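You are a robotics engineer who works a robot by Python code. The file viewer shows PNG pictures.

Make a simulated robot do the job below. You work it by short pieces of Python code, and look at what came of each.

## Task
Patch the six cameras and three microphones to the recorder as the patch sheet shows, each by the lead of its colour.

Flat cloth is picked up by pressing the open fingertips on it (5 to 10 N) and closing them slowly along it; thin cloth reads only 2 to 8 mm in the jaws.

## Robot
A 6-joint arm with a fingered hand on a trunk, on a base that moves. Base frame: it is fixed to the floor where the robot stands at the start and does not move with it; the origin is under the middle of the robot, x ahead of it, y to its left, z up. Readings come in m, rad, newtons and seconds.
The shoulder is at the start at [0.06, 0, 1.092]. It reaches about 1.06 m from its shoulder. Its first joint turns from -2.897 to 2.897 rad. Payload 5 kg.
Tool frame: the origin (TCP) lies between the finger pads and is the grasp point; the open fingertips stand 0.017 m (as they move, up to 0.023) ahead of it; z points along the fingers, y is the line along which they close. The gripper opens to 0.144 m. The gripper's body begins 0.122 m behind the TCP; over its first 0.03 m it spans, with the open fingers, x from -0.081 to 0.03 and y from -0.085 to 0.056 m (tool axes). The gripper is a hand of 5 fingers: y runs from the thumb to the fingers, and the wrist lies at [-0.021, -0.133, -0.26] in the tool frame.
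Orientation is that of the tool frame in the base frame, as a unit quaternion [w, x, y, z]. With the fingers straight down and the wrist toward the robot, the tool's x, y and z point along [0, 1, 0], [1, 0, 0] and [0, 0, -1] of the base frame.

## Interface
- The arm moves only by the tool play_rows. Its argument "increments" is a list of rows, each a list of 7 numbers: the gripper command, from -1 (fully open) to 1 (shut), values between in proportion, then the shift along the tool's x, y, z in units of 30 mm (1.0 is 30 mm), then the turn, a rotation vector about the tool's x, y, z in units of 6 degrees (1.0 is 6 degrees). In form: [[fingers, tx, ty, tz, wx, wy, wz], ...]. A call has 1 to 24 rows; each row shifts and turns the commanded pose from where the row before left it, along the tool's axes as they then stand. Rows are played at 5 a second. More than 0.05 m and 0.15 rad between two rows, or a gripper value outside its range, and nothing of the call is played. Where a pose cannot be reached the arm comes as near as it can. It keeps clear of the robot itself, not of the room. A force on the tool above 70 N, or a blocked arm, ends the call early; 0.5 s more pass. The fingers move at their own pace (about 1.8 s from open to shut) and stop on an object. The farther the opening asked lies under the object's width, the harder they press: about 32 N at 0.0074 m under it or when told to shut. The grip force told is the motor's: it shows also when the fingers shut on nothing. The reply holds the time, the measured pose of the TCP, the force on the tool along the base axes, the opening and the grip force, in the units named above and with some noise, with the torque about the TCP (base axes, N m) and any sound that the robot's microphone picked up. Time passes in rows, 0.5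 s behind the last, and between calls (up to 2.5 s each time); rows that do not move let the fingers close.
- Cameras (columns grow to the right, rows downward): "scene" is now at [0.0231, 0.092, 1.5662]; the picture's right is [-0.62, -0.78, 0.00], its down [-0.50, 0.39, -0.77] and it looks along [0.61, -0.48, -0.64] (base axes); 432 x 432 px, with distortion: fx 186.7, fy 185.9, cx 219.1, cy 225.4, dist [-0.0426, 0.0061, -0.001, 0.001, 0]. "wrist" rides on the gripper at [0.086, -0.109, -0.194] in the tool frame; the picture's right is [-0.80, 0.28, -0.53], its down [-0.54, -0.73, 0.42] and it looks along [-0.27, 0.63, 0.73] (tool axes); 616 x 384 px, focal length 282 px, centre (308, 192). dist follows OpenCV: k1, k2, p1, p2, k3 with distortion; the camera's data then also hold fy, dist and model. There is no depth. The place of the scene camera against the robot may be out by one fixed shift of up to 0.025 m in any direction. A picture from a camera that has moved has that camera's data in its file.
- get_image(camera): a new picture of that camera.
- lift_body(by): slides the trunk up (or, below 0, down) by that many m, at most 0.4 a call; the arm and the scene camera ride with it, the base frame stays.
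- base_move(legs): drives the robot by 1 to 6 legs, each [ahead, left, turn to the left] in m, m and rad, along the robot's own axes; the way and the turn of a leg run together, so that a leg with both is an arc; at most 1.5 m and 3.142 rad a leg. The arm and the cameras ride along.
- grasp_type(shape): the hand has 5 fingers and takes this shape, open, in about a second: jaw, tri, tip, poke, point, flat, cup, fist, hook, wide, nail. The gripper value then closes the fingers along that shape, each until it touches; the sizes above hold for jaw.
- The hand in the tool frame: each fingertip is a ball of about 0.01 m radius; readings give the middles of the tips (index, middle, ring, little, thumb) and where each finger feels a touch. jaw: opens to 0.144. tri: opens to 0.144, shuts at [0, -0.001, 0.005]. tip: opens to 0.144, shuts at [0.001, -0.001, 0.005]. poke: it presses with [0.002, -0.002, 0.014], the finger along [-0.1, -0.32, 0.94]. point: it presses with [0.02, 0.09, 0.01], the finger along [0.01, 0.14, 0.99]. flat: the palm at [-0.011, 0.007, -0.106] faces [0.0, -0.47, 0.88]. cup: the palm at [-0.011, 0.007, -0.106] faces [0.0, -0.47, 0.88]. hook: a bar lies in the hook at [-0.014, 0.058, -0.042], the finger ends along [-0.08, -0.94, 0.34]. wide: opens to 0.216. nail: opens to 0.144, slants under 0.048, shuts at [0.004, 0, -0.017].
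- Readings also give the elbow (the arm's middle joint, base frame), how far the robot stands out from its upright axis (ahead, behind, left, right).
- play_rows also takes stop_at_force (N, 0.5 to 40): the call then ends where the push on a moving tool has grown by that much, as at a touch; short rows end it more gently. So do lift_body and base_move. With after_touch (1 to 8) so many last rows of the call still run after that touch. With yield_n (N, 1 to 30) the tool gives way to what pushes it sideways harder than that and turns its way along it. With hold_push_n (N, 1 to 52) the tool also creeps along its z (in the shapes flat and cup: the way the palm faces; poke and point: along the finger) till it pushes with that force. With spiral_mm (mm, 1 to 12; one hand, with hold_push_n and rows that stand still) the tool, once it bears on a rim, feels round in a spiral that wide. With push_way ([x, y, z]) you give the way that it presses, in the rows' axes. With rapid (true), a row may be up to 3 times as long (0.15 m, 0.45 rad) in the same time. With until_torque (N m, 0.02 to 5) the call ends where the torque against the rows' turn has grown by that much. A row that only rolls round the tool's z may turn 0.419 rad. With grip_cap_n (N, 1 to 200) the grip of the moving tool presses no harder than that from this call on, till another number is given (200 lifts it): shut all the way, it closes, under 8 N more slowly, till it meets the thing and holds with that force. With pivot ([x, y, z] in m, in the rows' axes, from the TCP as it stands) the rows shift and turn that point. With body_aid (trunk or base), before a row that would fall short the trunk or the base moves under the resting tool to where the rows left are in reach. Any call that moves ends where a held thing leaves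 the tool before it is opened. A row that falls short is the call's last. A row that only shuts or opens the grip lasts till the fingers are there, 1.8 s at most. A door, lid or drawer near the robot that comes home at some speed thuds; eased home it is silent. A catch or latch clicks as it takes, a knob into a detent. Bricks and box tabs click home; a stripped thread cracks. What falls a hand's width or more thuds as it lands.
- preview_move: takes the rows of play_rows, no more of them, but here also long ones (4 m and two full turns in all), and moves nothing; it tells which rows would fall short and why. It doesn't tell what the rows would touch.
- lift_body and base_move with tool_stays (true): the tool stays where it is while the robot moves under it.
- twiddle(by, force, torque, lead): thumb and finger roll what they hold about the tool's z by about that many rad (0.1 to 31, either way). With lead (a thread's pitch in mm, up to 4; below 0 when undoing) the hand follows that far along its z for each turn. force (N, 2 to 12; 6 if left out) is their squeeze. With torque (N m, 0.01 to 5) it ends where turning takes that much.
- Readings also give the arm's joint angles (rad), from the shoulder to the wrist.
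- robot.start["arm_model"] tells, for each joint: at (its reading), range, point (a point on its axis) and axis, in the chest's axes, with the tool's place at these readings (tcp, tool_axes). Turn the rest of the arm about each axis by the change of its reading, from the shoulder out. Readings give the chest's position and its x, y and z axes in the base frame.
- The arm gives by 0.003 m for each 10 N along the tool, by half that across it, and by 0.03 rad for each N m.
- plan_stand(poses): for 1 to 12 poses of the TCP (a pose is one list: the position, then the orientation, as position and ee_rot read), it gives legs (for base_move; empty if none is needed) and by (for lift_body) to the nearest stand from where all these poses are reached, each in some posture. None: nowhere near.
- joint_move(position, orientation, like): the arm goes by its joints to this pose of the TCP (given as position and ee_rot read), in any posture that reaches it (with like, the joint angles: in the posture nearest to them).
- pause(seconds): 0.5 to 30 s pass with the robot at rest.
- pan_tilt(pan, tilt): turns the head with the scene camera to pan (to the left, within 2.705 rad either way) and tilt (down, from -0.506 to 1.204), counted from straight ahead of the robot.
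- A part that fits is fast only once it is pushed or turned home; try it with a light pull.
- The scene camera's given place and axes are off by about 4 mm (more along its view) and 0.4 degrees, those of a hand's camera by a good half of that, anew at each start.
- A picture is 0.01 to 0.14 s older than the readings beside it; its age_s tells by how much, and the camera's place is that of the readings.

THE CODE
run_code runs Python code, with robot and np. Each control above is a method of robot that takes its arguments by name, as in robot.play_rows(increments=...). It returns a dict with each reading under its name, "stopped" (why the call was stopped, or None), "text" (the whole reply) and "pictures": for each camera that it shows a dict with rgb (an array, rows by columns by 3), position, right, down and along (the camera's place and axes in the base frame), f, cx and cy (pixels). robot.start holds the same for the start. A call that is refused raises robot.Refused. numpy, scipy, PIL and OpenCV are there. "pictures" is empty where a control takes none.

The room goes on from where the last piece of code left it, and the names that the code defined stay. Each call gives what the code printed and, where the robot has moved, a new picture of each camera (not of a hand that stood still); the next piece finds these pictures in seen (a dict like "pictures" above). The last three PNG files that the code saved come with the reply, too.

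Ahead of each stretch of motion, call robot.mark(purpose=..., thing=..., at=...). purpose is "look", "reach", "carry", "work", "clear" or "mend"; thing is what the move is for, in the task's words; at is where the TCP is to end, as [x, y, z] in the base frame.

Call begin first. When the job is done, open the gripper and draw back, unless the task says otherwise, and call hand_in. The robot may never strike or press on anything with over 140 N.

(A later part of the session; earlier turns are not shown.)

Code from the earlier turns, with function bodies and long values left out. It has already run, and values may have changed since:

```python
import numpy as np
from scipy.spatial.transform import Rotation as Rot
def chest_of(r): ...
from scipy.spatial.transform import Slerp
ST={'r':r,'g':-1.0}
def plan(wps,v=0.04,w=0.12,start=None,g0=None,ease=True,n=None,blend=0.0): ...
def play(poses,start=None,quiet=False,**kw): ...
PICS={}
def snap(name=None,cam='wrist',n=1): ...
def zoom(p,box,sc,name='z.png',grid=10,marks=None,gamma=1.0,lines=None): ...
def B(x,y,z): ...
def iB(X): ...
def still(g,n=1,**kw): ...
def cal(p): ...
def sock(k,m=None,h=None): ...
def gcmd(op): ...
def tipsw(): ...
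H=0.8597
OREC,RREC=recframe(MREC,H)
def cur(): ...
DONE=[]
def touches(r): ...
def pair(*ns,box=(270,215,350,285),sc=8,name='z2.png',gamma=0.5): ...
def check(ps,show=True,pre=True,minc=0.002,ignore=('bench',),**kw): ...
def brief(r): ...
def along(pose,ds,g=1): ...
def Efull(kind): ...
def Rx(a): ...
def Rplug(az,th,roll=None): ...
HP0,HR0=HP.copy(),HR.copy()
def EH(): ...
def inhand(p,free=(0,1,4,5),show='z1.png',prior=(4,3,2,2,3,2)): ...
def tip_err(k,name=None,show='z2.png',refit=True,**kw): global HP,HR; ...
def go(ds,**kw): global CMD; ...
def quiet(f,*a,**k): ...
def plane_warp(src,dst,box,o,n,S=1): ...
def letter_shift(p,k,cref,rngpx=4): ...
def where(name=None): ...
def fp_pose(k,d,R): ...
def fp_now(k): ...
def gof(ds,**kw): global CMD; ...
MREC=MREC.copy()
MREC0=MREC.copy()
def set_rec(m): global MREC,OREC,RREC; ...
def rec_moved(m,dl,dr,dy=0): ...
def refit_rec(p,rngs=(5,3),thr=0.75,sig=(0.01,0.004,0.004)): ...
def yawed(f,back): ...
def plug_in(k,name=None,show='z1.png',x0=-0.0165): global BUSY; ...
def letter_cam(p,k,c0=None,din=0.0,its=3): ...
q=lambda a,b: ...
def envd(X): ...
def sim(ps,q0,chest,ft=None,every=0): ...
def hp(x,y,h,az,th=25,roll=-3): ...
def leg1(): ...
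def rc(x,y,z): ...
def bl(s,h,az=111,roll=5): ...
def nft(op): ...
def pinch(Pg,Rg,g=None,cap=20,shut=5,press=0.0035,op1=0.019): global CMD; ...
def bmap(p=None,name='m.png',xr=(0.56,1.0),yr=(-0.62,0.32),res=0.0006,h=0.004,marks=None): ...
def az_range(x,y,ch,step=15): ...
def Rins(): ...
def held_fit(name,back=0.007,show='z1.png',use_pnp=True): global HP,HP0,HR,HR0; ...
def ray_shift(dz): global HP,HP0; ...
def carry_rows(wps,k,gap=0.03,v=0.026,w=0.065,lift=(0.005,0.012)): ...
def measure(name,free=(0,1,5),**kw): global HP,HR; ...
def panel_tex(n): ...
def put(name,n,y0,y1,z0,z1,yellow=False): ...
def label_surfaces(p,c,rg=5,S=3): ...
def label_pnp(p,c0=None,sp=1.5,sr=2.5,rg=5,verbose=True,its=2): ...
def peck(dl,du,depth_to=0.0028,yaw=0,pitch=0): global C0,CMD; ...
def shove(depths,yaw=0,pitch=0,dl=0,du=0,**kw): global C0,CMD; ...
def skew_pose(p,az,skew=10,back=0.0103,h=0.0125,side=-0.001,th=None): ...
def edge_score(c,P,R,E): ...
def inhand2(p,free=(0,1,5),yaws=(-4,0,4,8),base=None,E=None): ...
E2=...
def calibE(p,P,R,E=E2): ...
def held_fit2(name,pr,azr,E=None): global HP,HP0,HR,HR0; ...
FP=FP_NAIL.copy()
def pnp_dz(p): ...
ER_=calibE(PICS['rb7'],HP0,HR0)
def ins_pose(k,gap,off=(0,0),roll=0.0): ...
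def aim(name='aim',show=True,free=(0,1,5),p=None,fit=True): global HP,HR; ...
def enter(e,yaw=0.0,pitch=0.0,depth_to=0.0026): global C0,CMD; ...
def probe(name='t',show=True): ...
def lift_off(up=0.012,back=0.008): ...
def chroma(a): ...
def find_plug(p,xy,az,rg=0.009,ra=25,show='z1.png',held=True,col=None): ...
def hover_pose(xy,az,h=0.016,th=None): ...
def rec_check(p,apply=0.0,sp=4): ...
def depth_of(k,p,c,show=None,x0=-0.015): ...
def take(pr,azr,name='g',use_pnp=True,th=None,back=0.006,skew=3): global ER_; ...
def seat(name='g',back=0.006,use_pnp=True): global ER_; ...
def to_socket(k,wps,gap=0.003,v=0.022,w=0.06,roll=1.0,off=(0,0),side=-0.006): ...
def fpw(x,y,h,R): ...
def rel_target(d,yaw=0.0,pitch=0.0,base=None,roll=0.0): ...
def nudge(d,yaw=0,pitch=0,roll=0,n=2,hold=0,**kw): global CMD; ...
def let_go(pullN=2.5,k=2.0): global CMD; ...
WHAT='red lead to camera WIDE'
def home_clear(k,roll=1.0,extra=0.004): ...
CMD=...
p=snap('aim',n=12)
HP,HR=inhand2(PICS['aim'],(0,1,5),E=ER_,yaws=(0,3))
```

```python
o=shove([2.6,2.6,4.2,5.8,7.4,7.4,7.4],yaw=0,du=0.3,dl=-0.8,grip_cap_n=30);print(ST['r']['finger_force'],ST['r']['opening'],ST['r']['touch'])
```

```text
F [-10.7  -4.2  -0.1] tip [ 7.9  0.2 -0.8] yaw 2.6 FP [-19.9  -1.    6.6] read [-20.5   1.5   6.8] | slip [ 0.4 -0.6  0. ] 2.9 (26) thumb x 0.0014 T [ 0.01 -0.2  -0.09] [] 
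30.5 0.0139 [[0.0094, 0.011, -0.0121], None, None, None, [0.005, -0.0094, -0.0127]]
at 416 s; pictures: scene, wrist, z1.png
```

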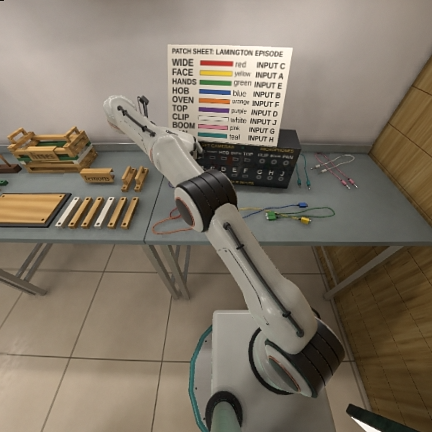

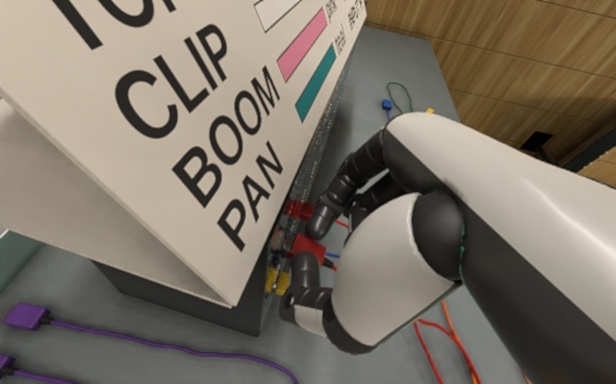

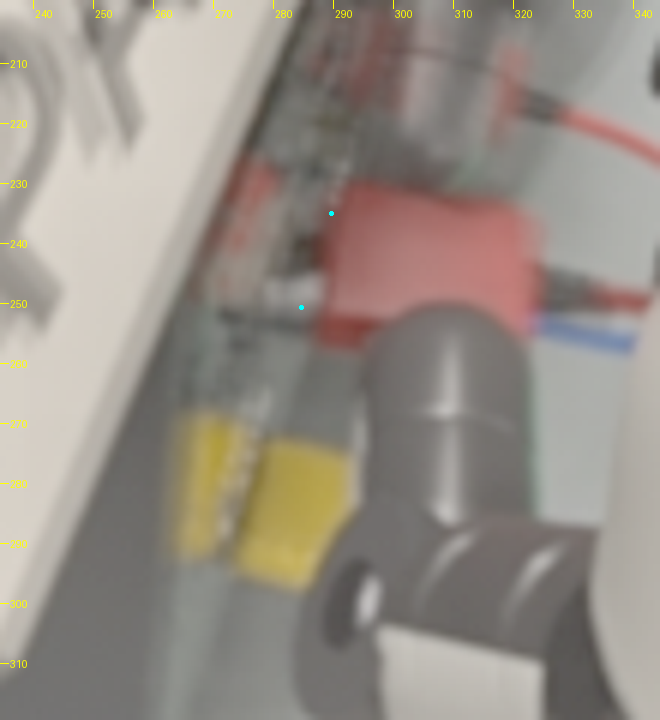

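```python
p=snap('t',n=1);p2=snap('t2',n=4)
r=robot.pause(seconds=0.5);ST['r']=r;print(r['text'])
p3=snap('t3',n=4)
pair('t','t3',box=(250,185,350,300),sc=7,gamma=0.6)
```

```text
t: 416.4
position: [0.9328, -0.1617, 0.9841]
ee_rot: [0.069, 0.953, -0.212, 0.206]
ft_force: [-1.4, 6.4, 0.6]
mean force: [-0.06, 5.51, 0.14]
ft_torque: [-0.03, -0.03, 0.13]
opening: 0.0114
finger_force: 29.4
shape: nail
fingertips: [[0.0039, 0.0157, -0.0154], [-0.0122, -0.0027, -0.0839], [-0.0364, -0.0059, -0.0926], [-0.0533, -0.0073, -0.1003], [0.0053, -0.0195, -0.0169]]
touch: [[-0.0012, 0.0083, -0.0082], -, -, -, [-0.0001, -0.0111, -0.0064]]
joint angles: [-0.682, 0.92, 0.0, 0.649, -1.599, 2.288, 1.613]
elbow: [0.4954, -0.1365, 1.1713]
trunk travel left (down, up): [-0.394, 0.196]
robot x, y, heading: [0.1552, -0.2347, -0.295]
stands out: [0.752, 0.319, 0.508, 0.319]
chest position: [0.1583, -0.229, 0.9842]
chest axes: [[0.9566, -0.2913, -0.0012], [0.2913, 0.9566, -0.0021], [0.0018, 0.0017, 1.0]]
head pan, tilt: [0.002, 0.901]
stops so far: 1
at 416 s; pictures: scene, wrist, z2.png
```

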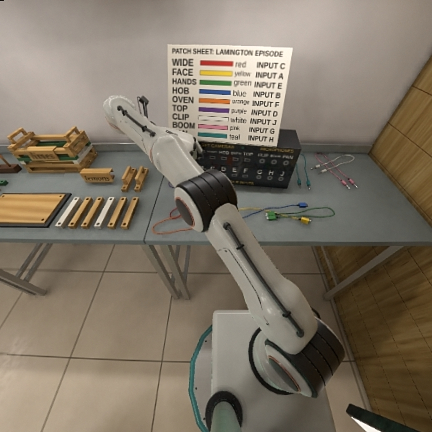

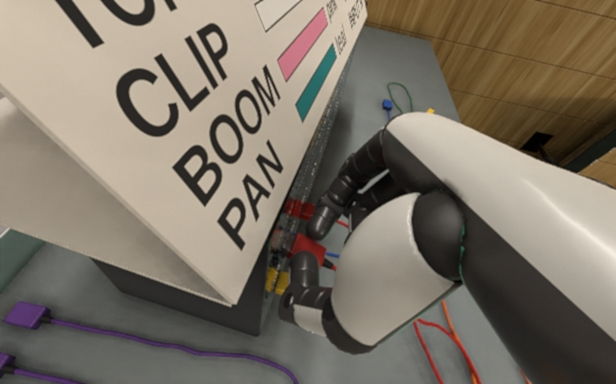

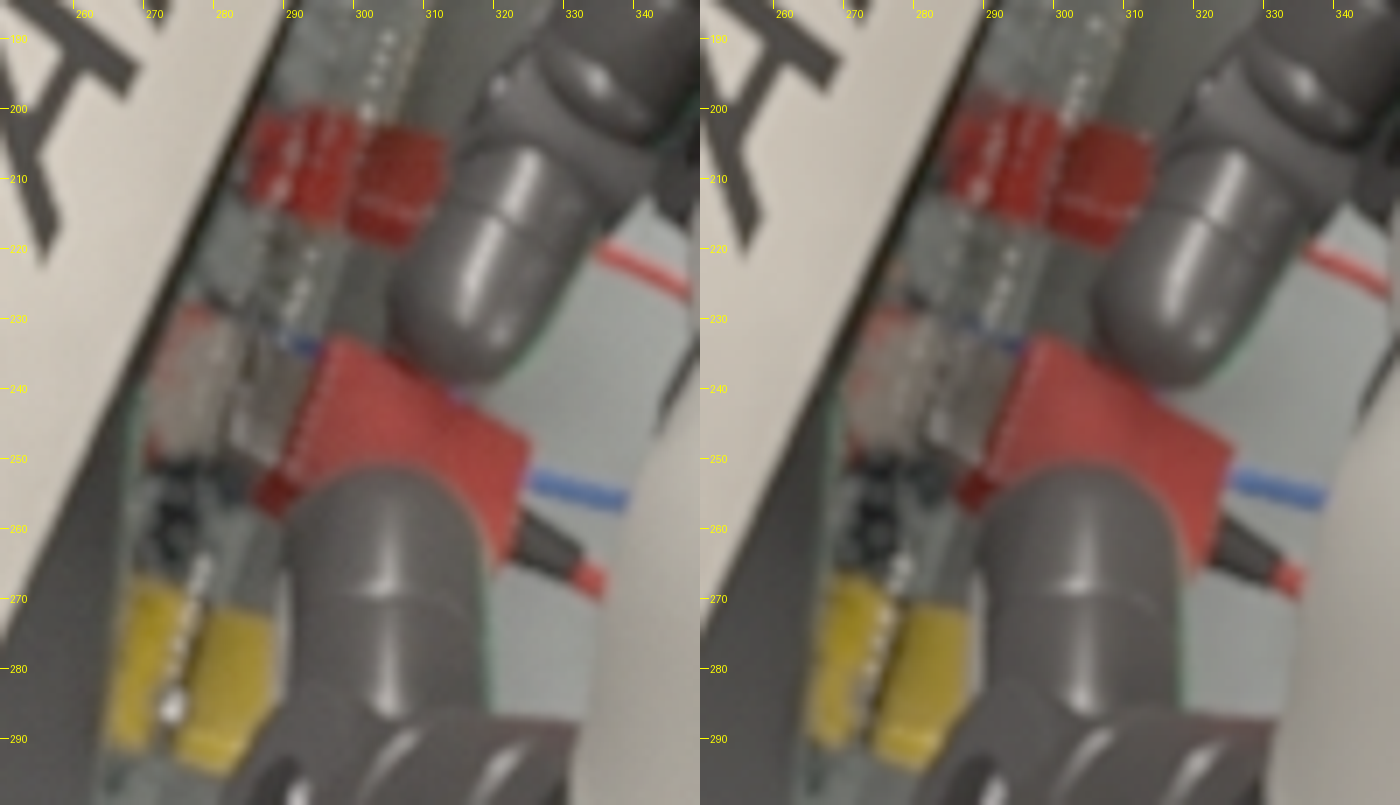

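```python
a=RREC[:,0];l=RREC[:,1];P,R=CMD
Rl=Rplug(np.radians(0),np.radians(25),np.radians(0));Pl=fpw(0.835,0.16,0.0125,Rl)
ps=[(P-a*0.003+l*0.0015,R,1),(P-a*0.010+l*0.002,R,1)]
ps+=plan([(P-a*0.04+l*0.012-[0,0,0.012],R,1),(Pl+[0,0,0.06]+B(0.015,0,0),Rl,1),(Pl+[0,0,0.022],Rl,1)],v=0.022,w=0.06,start=ps[-1][:2],g0=1,blend=1.0)
if check(ps):
    robot.mark(purpose='mend',thing='red lead: lay the slipped plug down',at=Pl.tolist())
    r=play(ps,start=CMD,grip_cap_n=10);CMD=ps[-1][:2] if not r['stopped'] else cur()
    p=snap('t',n=3);zoom(p,(235,185,365,320),6,'z1.png',gamma=0.7)
```

```text
11 rows; ikerr 0.0 max dq 0.12 end q [-0.82  0.65  1.35 -1.26  1.76  2.21] {'bench': (0.023, 10), 'rec': (0.008, 0), 'sheet': (0.019, 0)}
t:419.1 | position:[0.849, -0.0953, 0.8786] | ft_force:[0.3, 0.5, -0.1] | ft_torque:[0.01, 0.0, -0.03] | opening:0.0128 | finger_force:4.6 | joint angles:[-0.817, 0.651, 0.0, 1.349, -1.262, 1.758, 2.204] | stopped:  | ['touch: [[-0.0024, 0.0109, -0.0071], -, -, -, [-0.0013, -0.0099, -0.0064]]']
at 419 s; pictures: scene, wrist, z1.png
```

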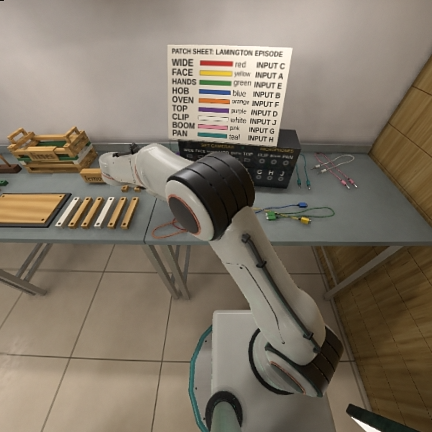

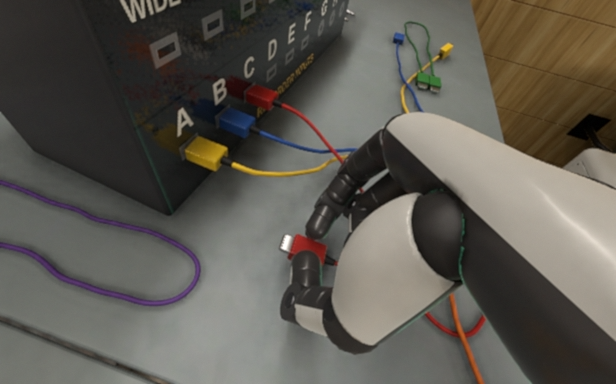

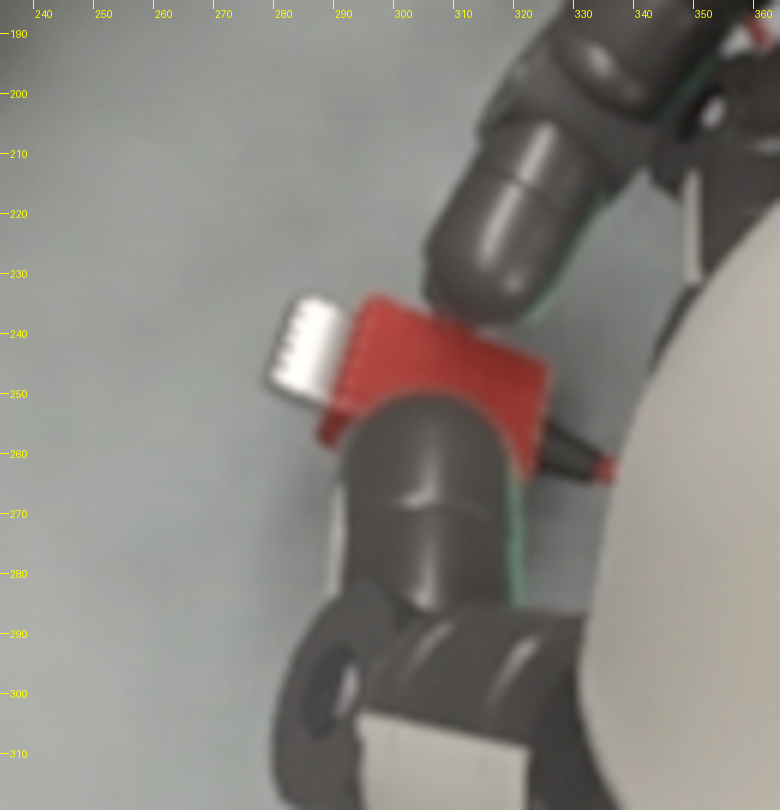

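```python
def lay(Pl,Rl,hs=(0.015,0.010,0.006,0.003,0.0),op=0.03,f=2.0,up=0.002):
    global CMD
    ps=[(Pl+[0,0,h],Rl,1) for h in hs]
    r=play(ps,start=CMD,stop_at_force=f,quiet=True);CMD=ps[-1][:2] if not r['stopped'] else (np.r_[Pl[:2],cur()[0][2]],Rl)
    print('laid at h',np.round(iB(CMD[0]+CMD[1]@FP)[2]-H,4),(r['stopped'] or '')[:20])
    g=gcmd(op);ps=[(CMD[0],CMD[1],g),(CMD[0]+[0,0,up],CMD[1],g)]
    r=play(ps,start=CMD,grip_cap_n=20,quiet=True);CMD=ps[-1][:2]
lay(Pl,Rl)
p=snap('h',n=4);pr,azr=find_plug(p,iB(Pl+Rl@FP)[:2]+[0.003,0],np.radians(-3))
```

```text
laid at h 0.02 stopped in row 5: th
coarse 0.65 [0.846 0.161] -23
plug [0.8465 0.159  0.8657] -13.3 {0: 0.07, 1: 0.7, 2: -0.07, 5: 0.24}
at 423 s; pictures: scene, wrist, z1.png
```

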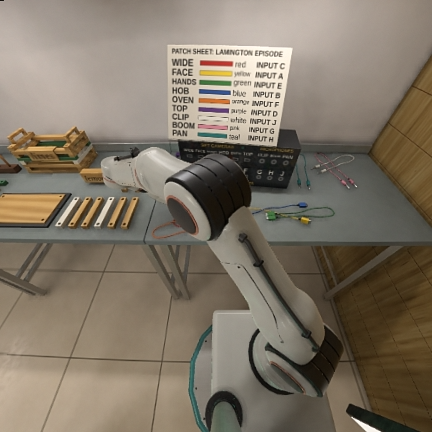

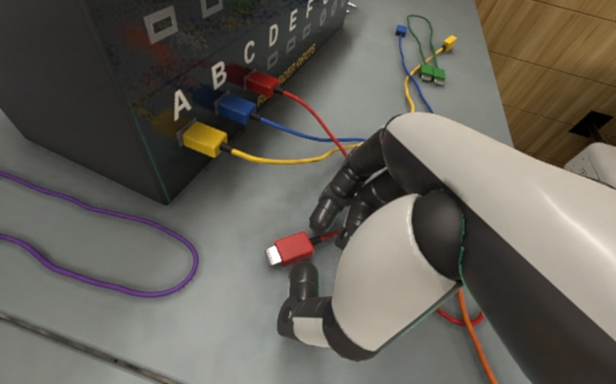

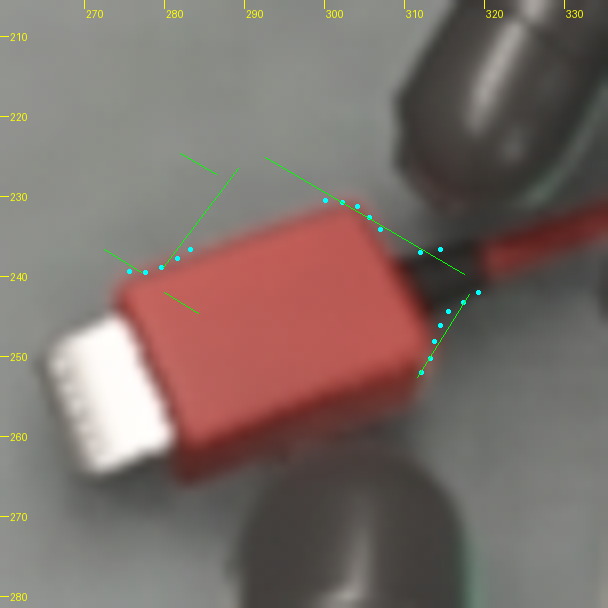

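```python
pr,azr=find_plug(p,(0.846,0.161),np.radians(35))
ROLL=np.radians(0)
for sk in (0,-10):
    Pg,Rg=skew_pose(pr,azr,skew=sk,back=0.006,h=0.0125)
    ps=plan([(Pg+[0,0,0.014],Rg,gcmd(0.03))],v=0.008,w=0.08,start=CMD);check(ps)
```

```text
coarse 0.92 [0.849 0.164] 40
plug [0.8494 0.1644 0.8657] 42.3 {0: -0.03, 1: -0.21, 2: 0.32, 3: 0.38, 4: -0.02, 5: 0.06}
11 rows; ikerr 0.0 max dq 0.09 end q [-0.73  0.36  1.83 -1.24  0.93  2.13] {'bench': (0.01, 0)}
9 rows; ikerr 0.0 max dq 0.08 end q [-0.77  0.42  1.74 -1.24  1.13  2.17] {'bench': (0.01, 0)}
at 423 s; pictures: scene, wrist, z1.png
```

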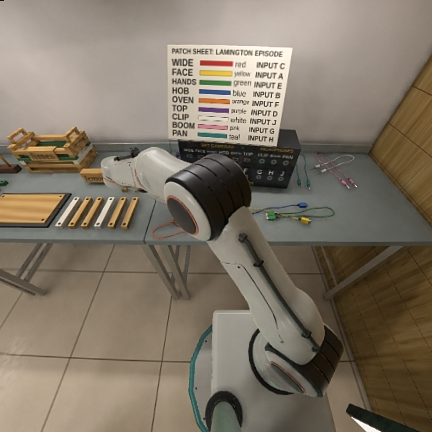

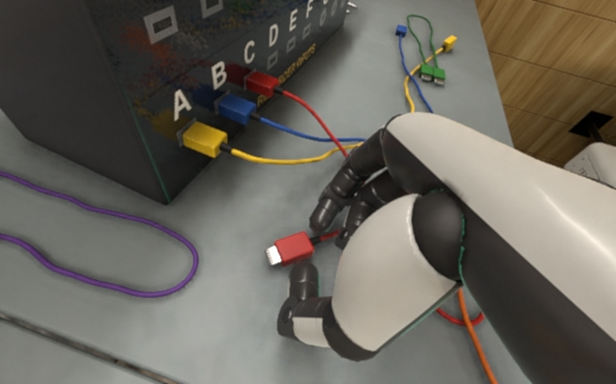

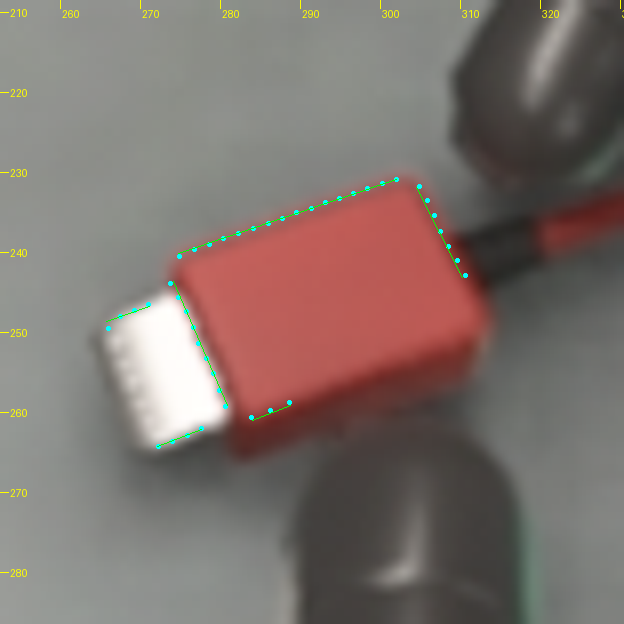

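```python
def pinch(Pg,Rg,g=None,cap=20,shut=5,press=0.0045,op1=0.0225,lead=None):
    """from a hover: down to the bench, press, shut"""
    global CMD
    g=ST['g'] if g is None else g;g1=gcmd(op1);z=CMD[0][2]-Pg[2]
    ps=list(lead or [])
    if not lead and z>0.018: ps=plan([(Pg+[0,0,0.013],Rg,g)],v=0.008,w=0.06,start=CMD,g0=ST['g'],ease=False)
    ps+=[(Pg+[0,0,h],Rg,g) for h in(0.008,0.003)]+[(Pg-[0,0,0.001],Rg,(g+g1)/2),(Pg-[0,0,press*0.75],Rg,g1),(Pg-[0,0,press],Rg,g1),(Pg-[0,0,press],Rg,g1)]
    r=play(ps,start=CMD,stop_at_force=10,grip_cap_n=cap,quiet=True);CMD=ps[-1][:2]
    if r['stopped']: CMD=cur();brief(r);touches(r);print(tipsw()-[0,0,H]);return False
    print('down: F',r['ft_force'],'z',r['position'][2],r.get('touch'))
    r=still(1.0,shut);print('tool',r['fingertips'][0],r['fingertips'][4]);return True
TH=np.radians(30)
Pg,Rg=skew_pose(pr,azr,skew=1,back=0.006,h=0.0125)
g=gcmd(0.03)
ps=plan([(CMD[0]+[0,0,0.005],CMD[1],g),(Pg+[0,0,0.014],Rg,g)],v=0.008,w=0.1,start=CMD)
if check(ps):
    robot.mark(purpose='mend',thing='red lead: regrip',at=Pg.tolist())
    r=play(ps,start=CMD,quiet=True);CMD=ps[-1][:2]
    p=snap('h',n=3);pr,azr=find_plug(p,pr,azr,rg=0.005,ra=10)
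    Pg,Rg=skew_pose(pr,azr,skew=1,back=0.006,h=0.0125)
    if pinch(Pg,Rg): seat();zoom(PICS['g'],(255,175,365,295),7,'z2.png',gamma=0.7)
```

```text
10 rows; ikerr 0.0 max dq 0.12 end q [-0.72  0.33  1.91 -1.33  0.84  2.32] {'bench': (0.013, 0)}
coarse 0.91 [0.8484 0.1624] 42
plug [0.8484 0.1631 0.8657] 42.2 {0: -0.03, 1: 0.2, 2: -0.69, 3: 0.23, 4: 0.11, 5: 0.04}
down: F [-0.4, -0.6, 5.3] z 0.8536 [[0.0013, 0.0155, -0.0135], None, None, None, [0.0012, -0.0147, -0.0151]]
t:428.1 | position:[0.8577, -0.0948, 0.8539] | ft_force:[-1.3, -0.9, 5.6] | mean force:[-1.43, -0.66, 6.37] | ft_torque:[0.0, 0.02, -0.02] | opening:0.0155 | finger_force:19.7 | joint angles:[-0.726, 0.351, 0.0, 1.92, -1.372, 0.822, 2.382] | stopped:  | ['touch: [[0.0023, 0.0099, -0.0122], -, -, -, [0.0009, -0.0115, -0.0132]]']
tool [0.006, 0.0164, -0.0159] [0.0041, -0.0182, -0.019]
held [ 6.79  0.73 -5.75] [-0.  -0.   3.5] {0: -0.28, 1: 0.11, 2: -0.53, 3: 0.34, 4: -0.38, 5: 0.13, 6: 0.28} finger mid [1.5 0.4 1.4]
pnp: plug too high by 0.48 tilt [-0.1 -0.  53. ]
held now [ 6.8  0.1 -6.1]
at 428 s; pictures: scene, wrist, z1.png, z2.png
```

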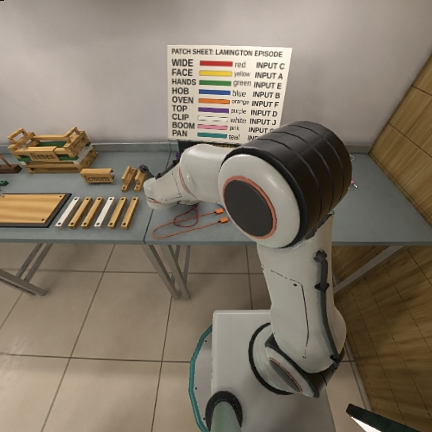

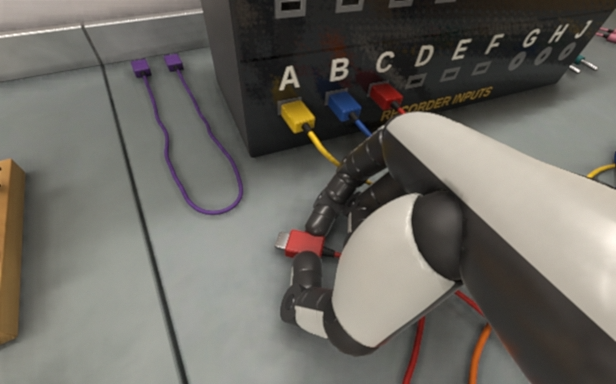

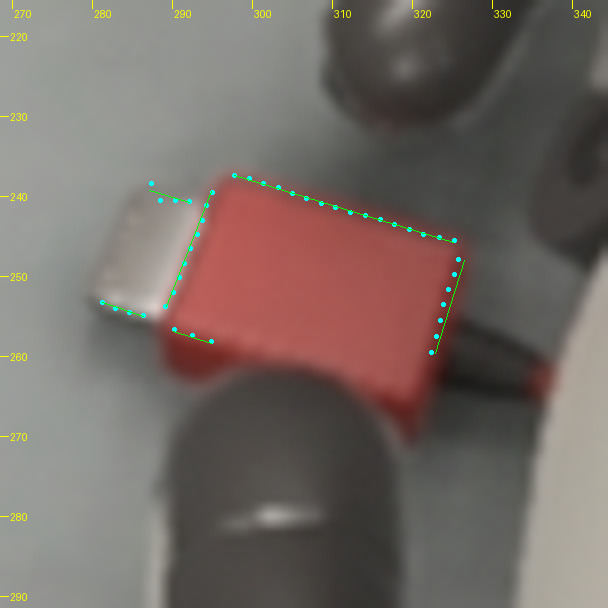

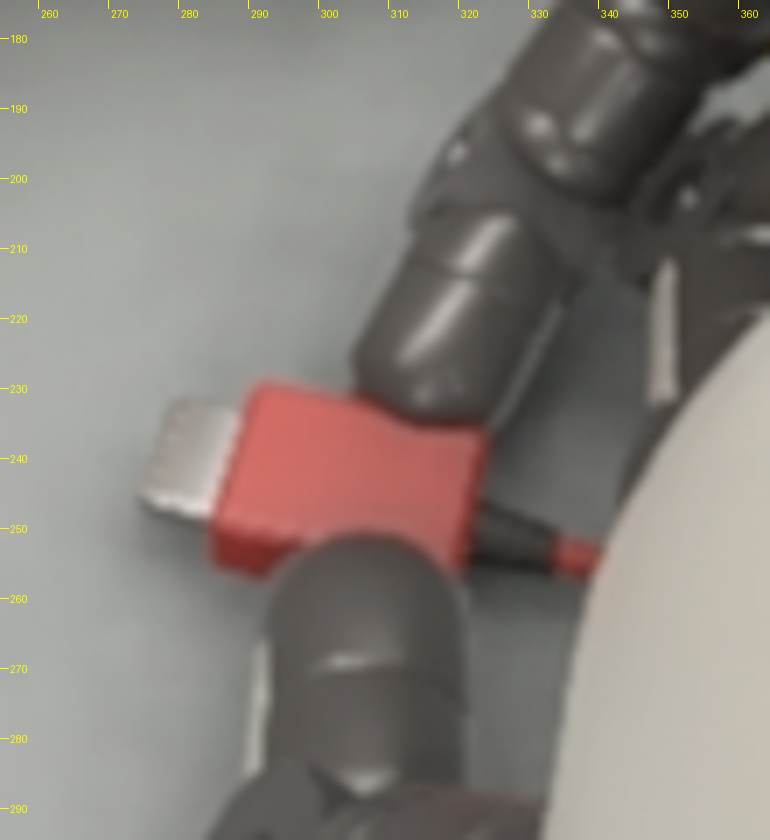

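```python
def sag(F=None):
    """the fingers spring down as they leave the bench, and the plug with them"""
    global HP,HP0
    F=ST['r']['mean force'][2] if F is None else F;d=HR0[:,2]*(-0.00012*F);HP=HP+d;HP0=HP0+d
sag()
home_clear('WIDE',0)
Ri=ins_pose('WIDE',0.003,roll=0)[1];Rm=Slerp([0,1],Rot.from_matrix([CMD[1],Ri]))(0.6).as_matrix()
ps=to_socket('WIDE',[(fpw(0.86,0.15,0.10,Rm),Rm)],roll=0,side=0.003,w=0.085,off=(-0.0005,-0.001))
if check(ps):
    robot.mark(purpose='carry',thing=WHAT,at=ps[-1][0].tolist())
    r=play(ps,start=CMD);CMD=ps[-1][:2]
    e,ang=aim();c=label_pnp(PICS['aim'])
```

```text
at home WIDE {'rec': 0.005, 'sheet': 0.019} 1.177783851527267e-10
18 rows; ikerr 0.0 max dq 0.14 end q [-0.71  0.8   0.88 -1.49  2.1   1.9 ] {'bench': (0.004, 0), 'rec': (0.021, 17), 'sheet': (0.034, 17)}
t:432.2 | position:[0.921, -0.159, 0.9829] | ft_force:[-0.4, 0.2, 0.2] | ft_torque:[0.0, -0.02, -0.02] | opening:0.0137 | finger_force:8.8 | joint angles:[-0.703, 0.782, 0.0, 0.906, -1.48, 2.087, 1.913] | stopped:  | ['touch: [[0.0039, 0.0102, -0.0151], -, -, -, [0.0031, -0.0104, -0.0168]]']
in hand [-0.1  0.3  0. ] [ 0.  -2.6  2.9] {0: -0.06, 1: 0.03, 2: 0.7, 3: 0.06, 4: -0.49, 5: -0.15, 6: 0.22, 7: 0.03, 8: -0.15} score [37.9]
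in hand [-0.2  0.3  0. ] [0.  0.  1.6] {0: -0.03, 1: 0.06, 2: 0.71, 3: 0.06, 4: -0.49, 5: -0.22, 6: 0.25, 7: 0.02, 8: -0.43} score [37.9, 37.9]
tip [-7.4 -1.1 -2.1] ang [0.  0.2 2.2] | by reading [-3.6  0.5 -1.4] | by cmd [-3.2  0.4 -1. ] F [-0.4  0.   0.2] op 0.0137 thumb x 0.0027
labels FACE:0.80 HANDS:0.85 HOB:0.87 OVEN:0.81 TOP:0.86 CLIP:0.84 BOOM:0.87 PAN:0.79 D:0.86 E:0.90 F:0.85 G:0.77 H:0.80 SET:0.77 CAM:0.59 MIC:0.20 | shift [-4.1 -2.  -1.3] rot [ 2.3 -5.9 -8.7]
at 432 s; pictures: scene, wrist, z2.png
```

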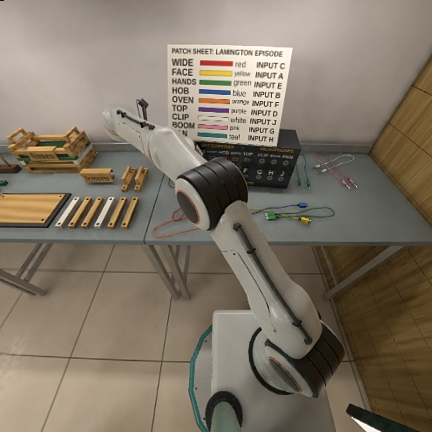

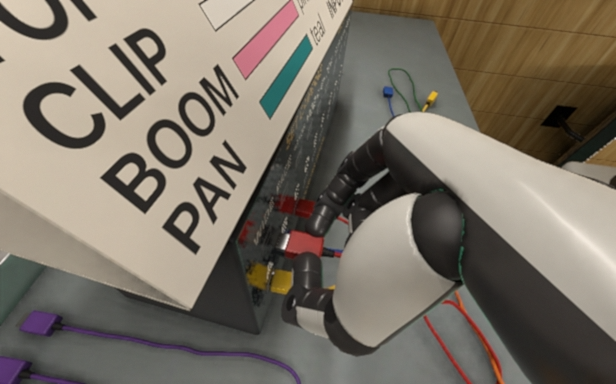

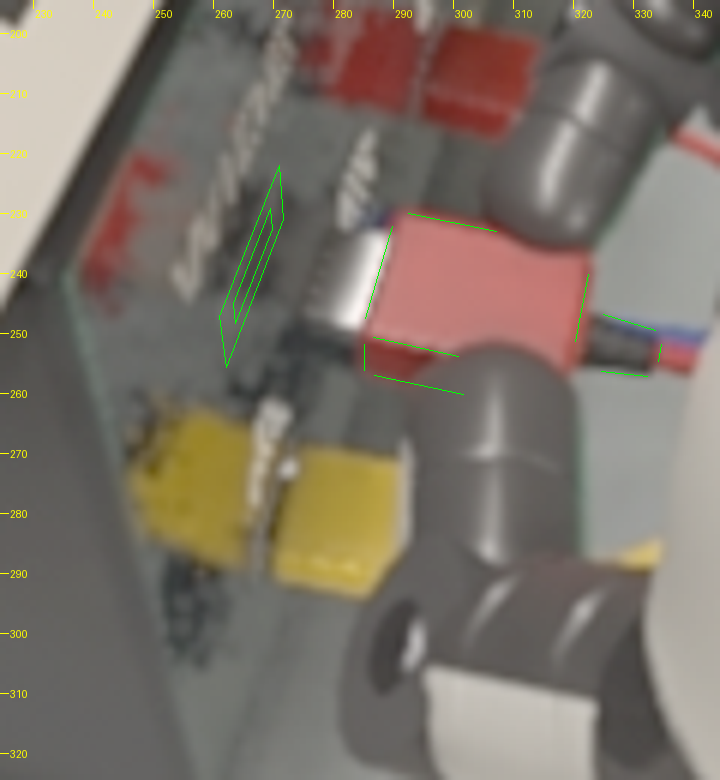

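```python
def rec_shift(p,sp=5,sr=10,rg=8,verbose=True):
    c0=cal(p);c=label_pnp(p,sp=sp,sr=sr,rg=rg,its=3,verbose=verbose)
    A0=np.stack([c0['right'],c0['down'],c0['along']],1);A=np.stack([c['right'],c['down'],c['along']],1)
    T=lambda X:c0['position']+A0@A.T@(X-c['position'])
    d={k:RREC.T@(T(sock(k))-sock(k))*1000 for k in ('A','WIDE','E','J')}
    print({k:np.round(v,1).tolist() for k,v in d.items()});return d
def rec_apply(dA,dJ,dy):
    """socket A back by dA, socket J back by dJ (mm), sideways dy"""
    s=(dA-dJ)/0.3985;m=rec_moved(MREC,(dA+s*0.03)*1e-3,(dA+s*0.03-s*MREC[3])*1e-3,dy*1e-3);old={k:sock(k) for k in 'AJ'};R_=RREC.copy();set_rec(m)
    print('moved',{k:np.round(R_.T@(sock(k)-old[k])*1000,1).tolist() for k in old})
    d=MREC-MREC0;print('recorder since start: left end',np.round(d[:2]*1000,1),'right end',round((d[0]+d[2]*MREC[3])*1000,1),'yaw',round(np.degrees(d[2]),2))
for nm in ('g','h','aim'): rec_shift(PICS[nm])
print(MREC)
```

```text
labels A:0.98 B:0.98 C:0.96 D:0.94 E:0.92 F:0.98 G:0.98 H:0.97 J:0.98 | shift [-5.2 -5.1  0.9] rot [-0.6 -8.2 -9. ]
{'A': [4.3, 2.4, -0.5], 'WIDE': [4.2, 2.5, -0.6], 'E': [1.9, 2.4, -0.4], 'J': [-0.6, 2.4, -0.2]}
labels A:0.98 B:0.97 C:0.97 D:0.95 E:0.92 F:0.98 G:0.97 H:0.97 J:0.97 | shift [-6.  -4.6  0.8] rot [ -0.9  -8.7 -10.7]
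{'A': [5.1, 1.6, -0.4], 'WIDE': [5.0, 1.7, -0.4], 'E': [2.4, 1.7, -0.3], 'J': [-0.4, 1.7, -0.2]}
labels WIDE:0.90 FACE:0.88 HANDS:0.85 HOB:0.87 OVEN:0.81 TOP:0.88 CLIP:0.85 BOOM:0.88 PAN:0.81 D:0.86 E:0.90 F:0.86 G:0.78 H:0.83 SET:0.76 CAM:0.59 MIC:0.08 | shift [-4.3 -2.6 -1.7] rot [  2.3  -6.3 -10.8]
{'A': [3.5, 2.6, 1.5], 'WIDE': [3.3, 2.4, 1.5], 'E': [1.1, 2.6, 1.2], 'J': [-1.5, 2.6, 0.8]}
[ 0.95775641  0.15912116 -0.10405517  0.47664019  0.15622437  0.19838822  0.04017301  0.04829065  0.13439786  0.05453121  0.01236556]
at 432 s; pictures: none, as the robot has not moved
```

```python
rec_apply(3.9,-1.0,1.5)
e,ang=aim(show=False)
robot.mark(purpose='work',thing=WHAT,at=(CMD[0]+RREC[:,0]*0.015).tolist())
nudge([-e[0]*1000-1.8,-e[1]*1000,-e[2]*1000],yaw=-ang[2],n=3,hold=1)
e,ang=aim();c=label_pnp(PICS['aim'])
```

```text
moved {'A': [3.6, 1.9, 0.0], 'J': [-1.3, 2.0, 0.0]}
recorder since start: left end [38.3  5.7] right end -6.3 yaw -5.35
in hand [-0.1  0.3  0. ] [-0.  -2.7  3. ] {0: -0.06, 1: 0.03, 2: 0.67, 3: 0.07, 4: -0.46, 5: -0.15, 6: 0.22, 7: 0.03, 8: -0.16} score [38.0]
in hand [-0.2  0.3  0. ] [0.  0.  1.6] {0: -0.03, 1: 0.04, 2: 0.62, 3: 0.06, 4: -0.47, 5: -0.23, 6: 0.24, 7: 0.0, 8: -0.44} score [37.9, 37.9]
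tip [-7.8 -1.1 -1.8] ang [0.1 0.3 2.4] | by reading [-7.2 -1.5 -1.4] | by cmd [-6.8 -1.6 -1. ] F [-0.4  0.   0.2] op 0.0137 thumb x 0.0027
grip 8.9 0.0137 [[0.004, 0.0094, -0.0154], None, None, None, [0.0033, -0.0097, -0.0166]]
in hand [-0.5  0.3  0. ] [ 0.  -6.8  4.9] {0: -0.13, 1: 0.08, 2: 0.09, 3: 0.17, 4: -0.69, 5: -0.21, 6: 0.32, 7: -0.06, 8: -0.21} score [38.1]
in hand [-0.8  0.3  0. ] [-0.  -0.   1.4] {0: -0.06, 1: 0.09, 2: 0.18, 3: 0.16, 4: -0.77, 5: -0.34, 6: 0.39, 7: -0.03, 8: -0.93} score [32.0, 31.7]
tip [-2.6 -0.1  0.5] ang [-0.   0.4 -0.2] | by reading [-0.9  0.9 -0.3] | by cmd [-1.4 -0.5  0.8] F [0.3 0.1 0.6] op 0.0137 thumb x 0.0027
labels FACE:0.85 HANDS:0.77 HOB:0.82 OVEN:0.90 TOP:0.79 CLIP:0.61 D:0.77 E:0.83 F:0.77 G:0.80 H:0.82 | shift [-1.3 -0.8  1.1] rot [2.1 1.4 0.1]
at 433 s; pictures: scene, wrist, z2.png
```

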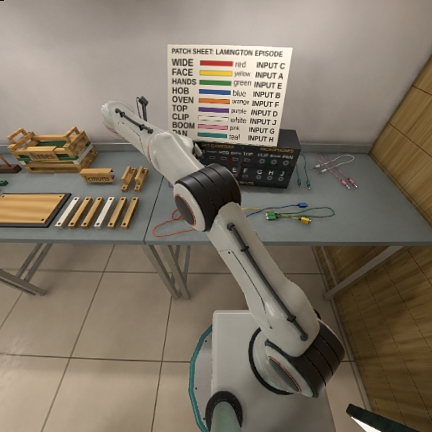

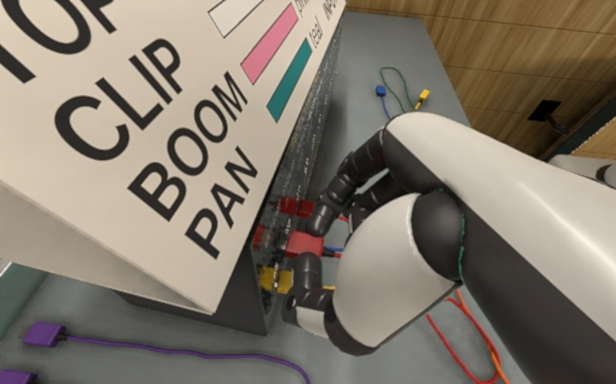

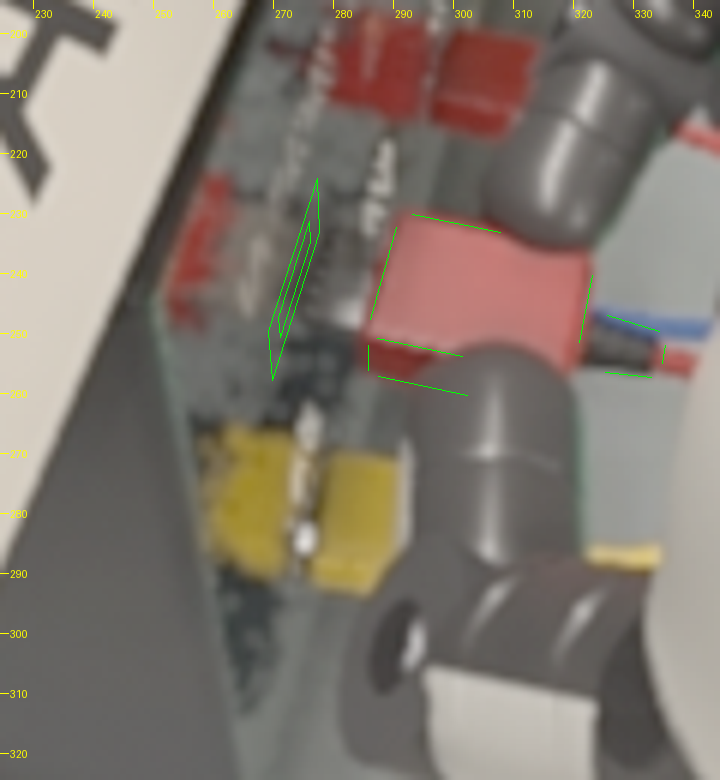

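```python
o=enter(np.array([-0.0022,0.0,0.0007]));print(ST['r']['finger_force'],ST['r']['opening'],ST['r']['touch'])
```

```text
F [-2.2  0.7  0.4] tip [ 0.8 -0.1 -0.1] yaw 0.4 FP [-27.4  -0.6   6.9] read [-26.4  -0.1   6.5] | slip [-0.9  0.1 -0. ] 0.5 (36) thumb x 0.0033 T [ 0.02 -0.05  0.  ] [] 
19.7 0.0139 [[0.0023, 0.0109, -0.0126], None, None, None, [0.0004, -0.0098, -0.014]]
at 435 s; pictures: scene, wrist, z1.png
```

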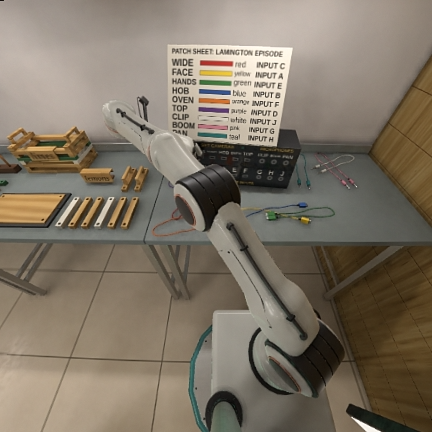

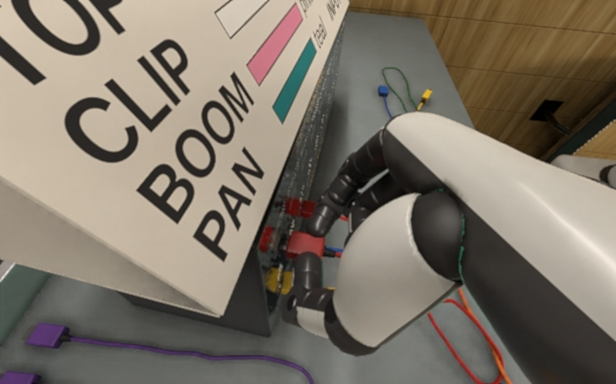

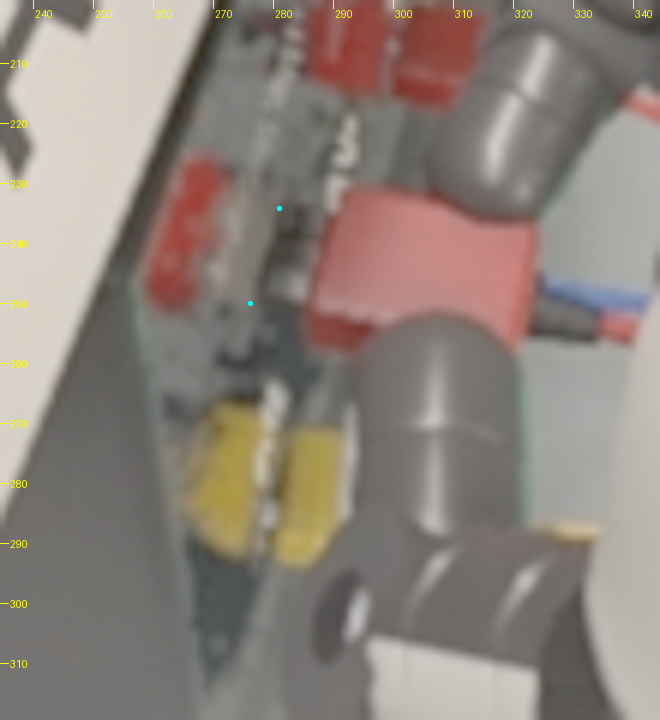

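```python
o=shove([3.8,5,6,6,6],yaw=-1.0,du=0,dl=0,grip_cap_n=22);print(ST['r']['finger_force'],ST['r']['opening'],ST['r']['touch'])
```

```text
F [-6.9  0.9  0.9] tip [ 2.2  0.2 -0.4] yaw -1.6 FP [-25.8   0.9   6.5] read [-24.4   1.    6.2] | slip [-1.1 -0.2  0. ] -0.6 (34) thumb x 0.0033 T [-0.06 -0.11  0.01] [] 
22.4 0.0136 [[0.0008, 0.0104, -0.0116], None, None, None, [0.0014, -0.0099, -0.0134]]
at 436 s; pictures: scene, wrist, z1.png
```

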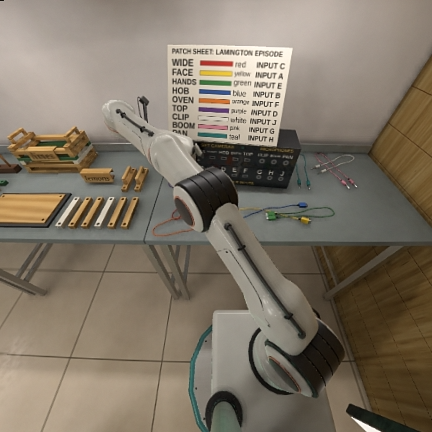

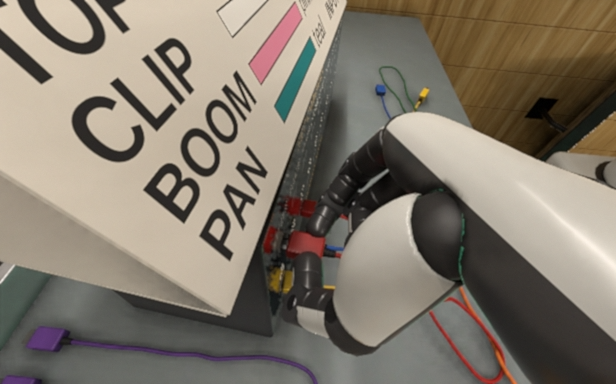

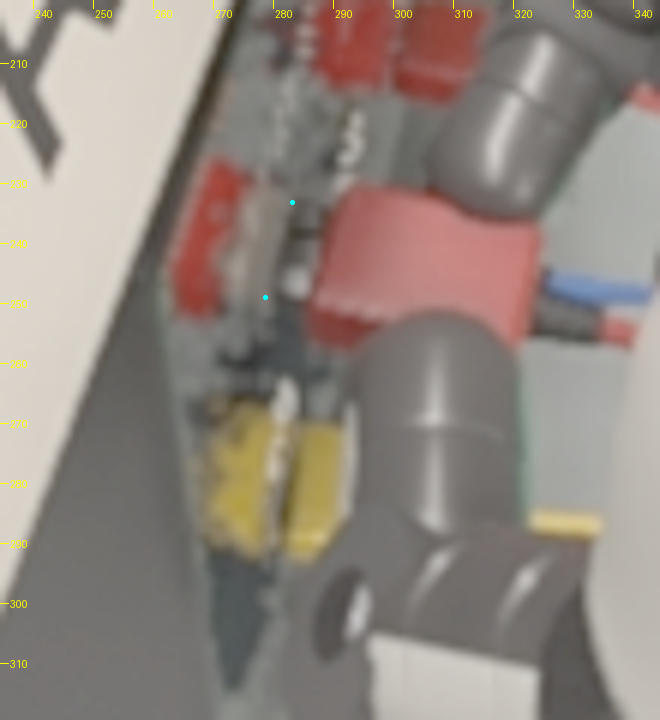

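```python
o=shove([7.7,9.4,11,11,11],yaw=0,du=0,dl=-0.6);print(ST['r']['finger_force'],ST['r']['opening'],ST['r']['touch'])
```

```text
F [-9.   1.1  1.8] tip [8.6 0.9 0.2] yaw -0.5 FP [-21.4   1.1   7.1] read [-19.2   0.9   7. ] | slip [ 1. -0. -0.] 0.5 (35) thumb x 0.0015 T [-0.03 -0.16  0.03] [] 
21.6 0.0137 [[0.0012, 0.0094, -0.0114], None, None, None, [-0.0009, -0.0092, -0.0135]]
at 437 s; pictures: scene, wrist, z1.png
```

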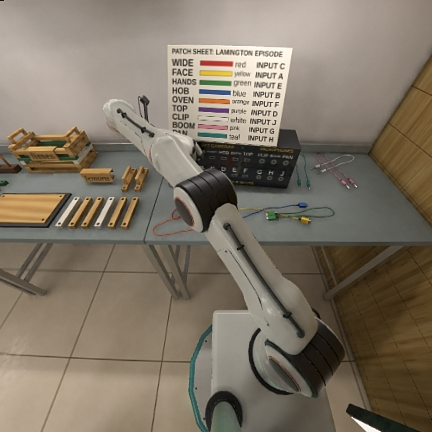

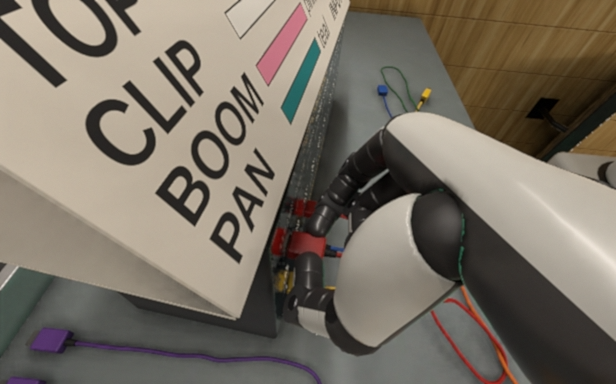

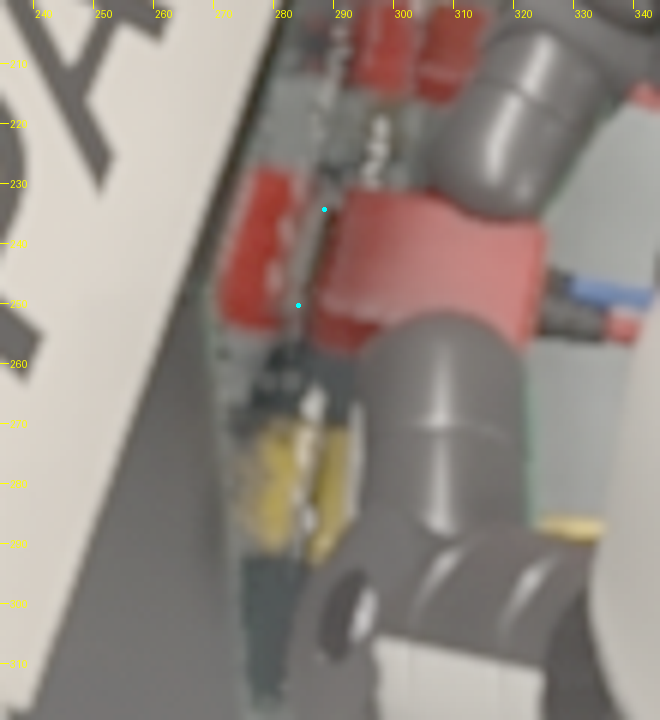

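```python
o=shove([12.5,14,14,14],yaw=0,du=0,dl=-0.3);print(ST['r']['finger_force'],ST['r']['opening'],ST['r']['touch'])
```

```text
F [-11.5  -0.1   1. ] tip [11.4  1.1  1. ] yaw 1.2 FP [-18.5   0.4   7.9] read [-18.    0.1   6.8] | slip [0.8 0.2 0. ] 2.9 (29) thumb x 0.0018 T [-0.   -0.14  0.  ] ['heard: snap'] 
22.0 0.0139 [[0.0009, 0.0114, -0.0115], None, None, None, [-0.0017, -0.0096, -0.0132]]
at 438 s; pictures: scene, wrist, z1.png
```

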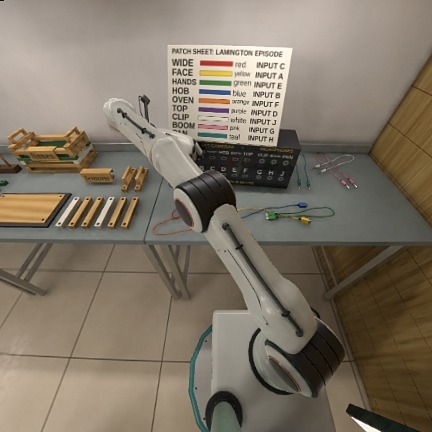

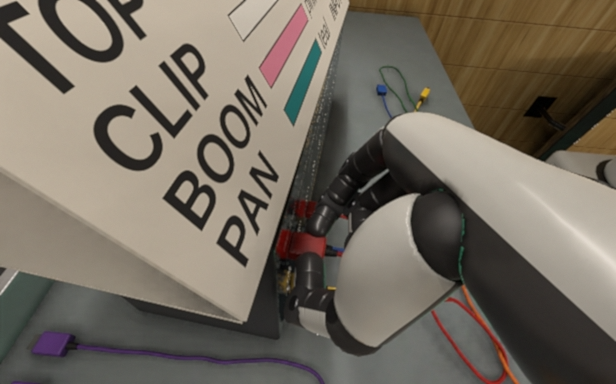

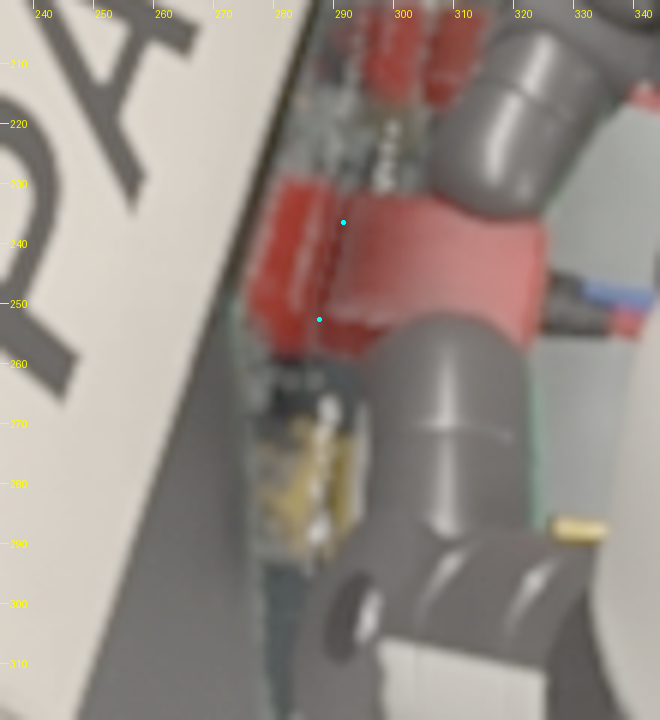

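```python
let_go(k=2.2);DONE.append('WIDE')
ch=chest_of(ST['r'])
print(az_range(0.72,-0.34,ch,step=10))
print(az_range(0.74,-0.21,ch,step=10))
p=bmap()
zoom(PICS['h'],(380,10,470,125),9,'z1.png',gamma=0.7)
```

```text
pull [1.6 3.8 2.8] []
-120:rec -110:rec -100:rec -90:rec 20:q3 30:q3 40:q6 50:q6 60:q4 70:q4 80:q4 90:q4 100:q4 110:q4 120:q4 130:q4 140:q4 150:q4 160:q4
-120:sheet -110:sheet -100:rec -90:rec 30:q3 40:q3 50:q3 60:q3
at 439 s; pictures: scene, wrist, m.png, z1.png
```

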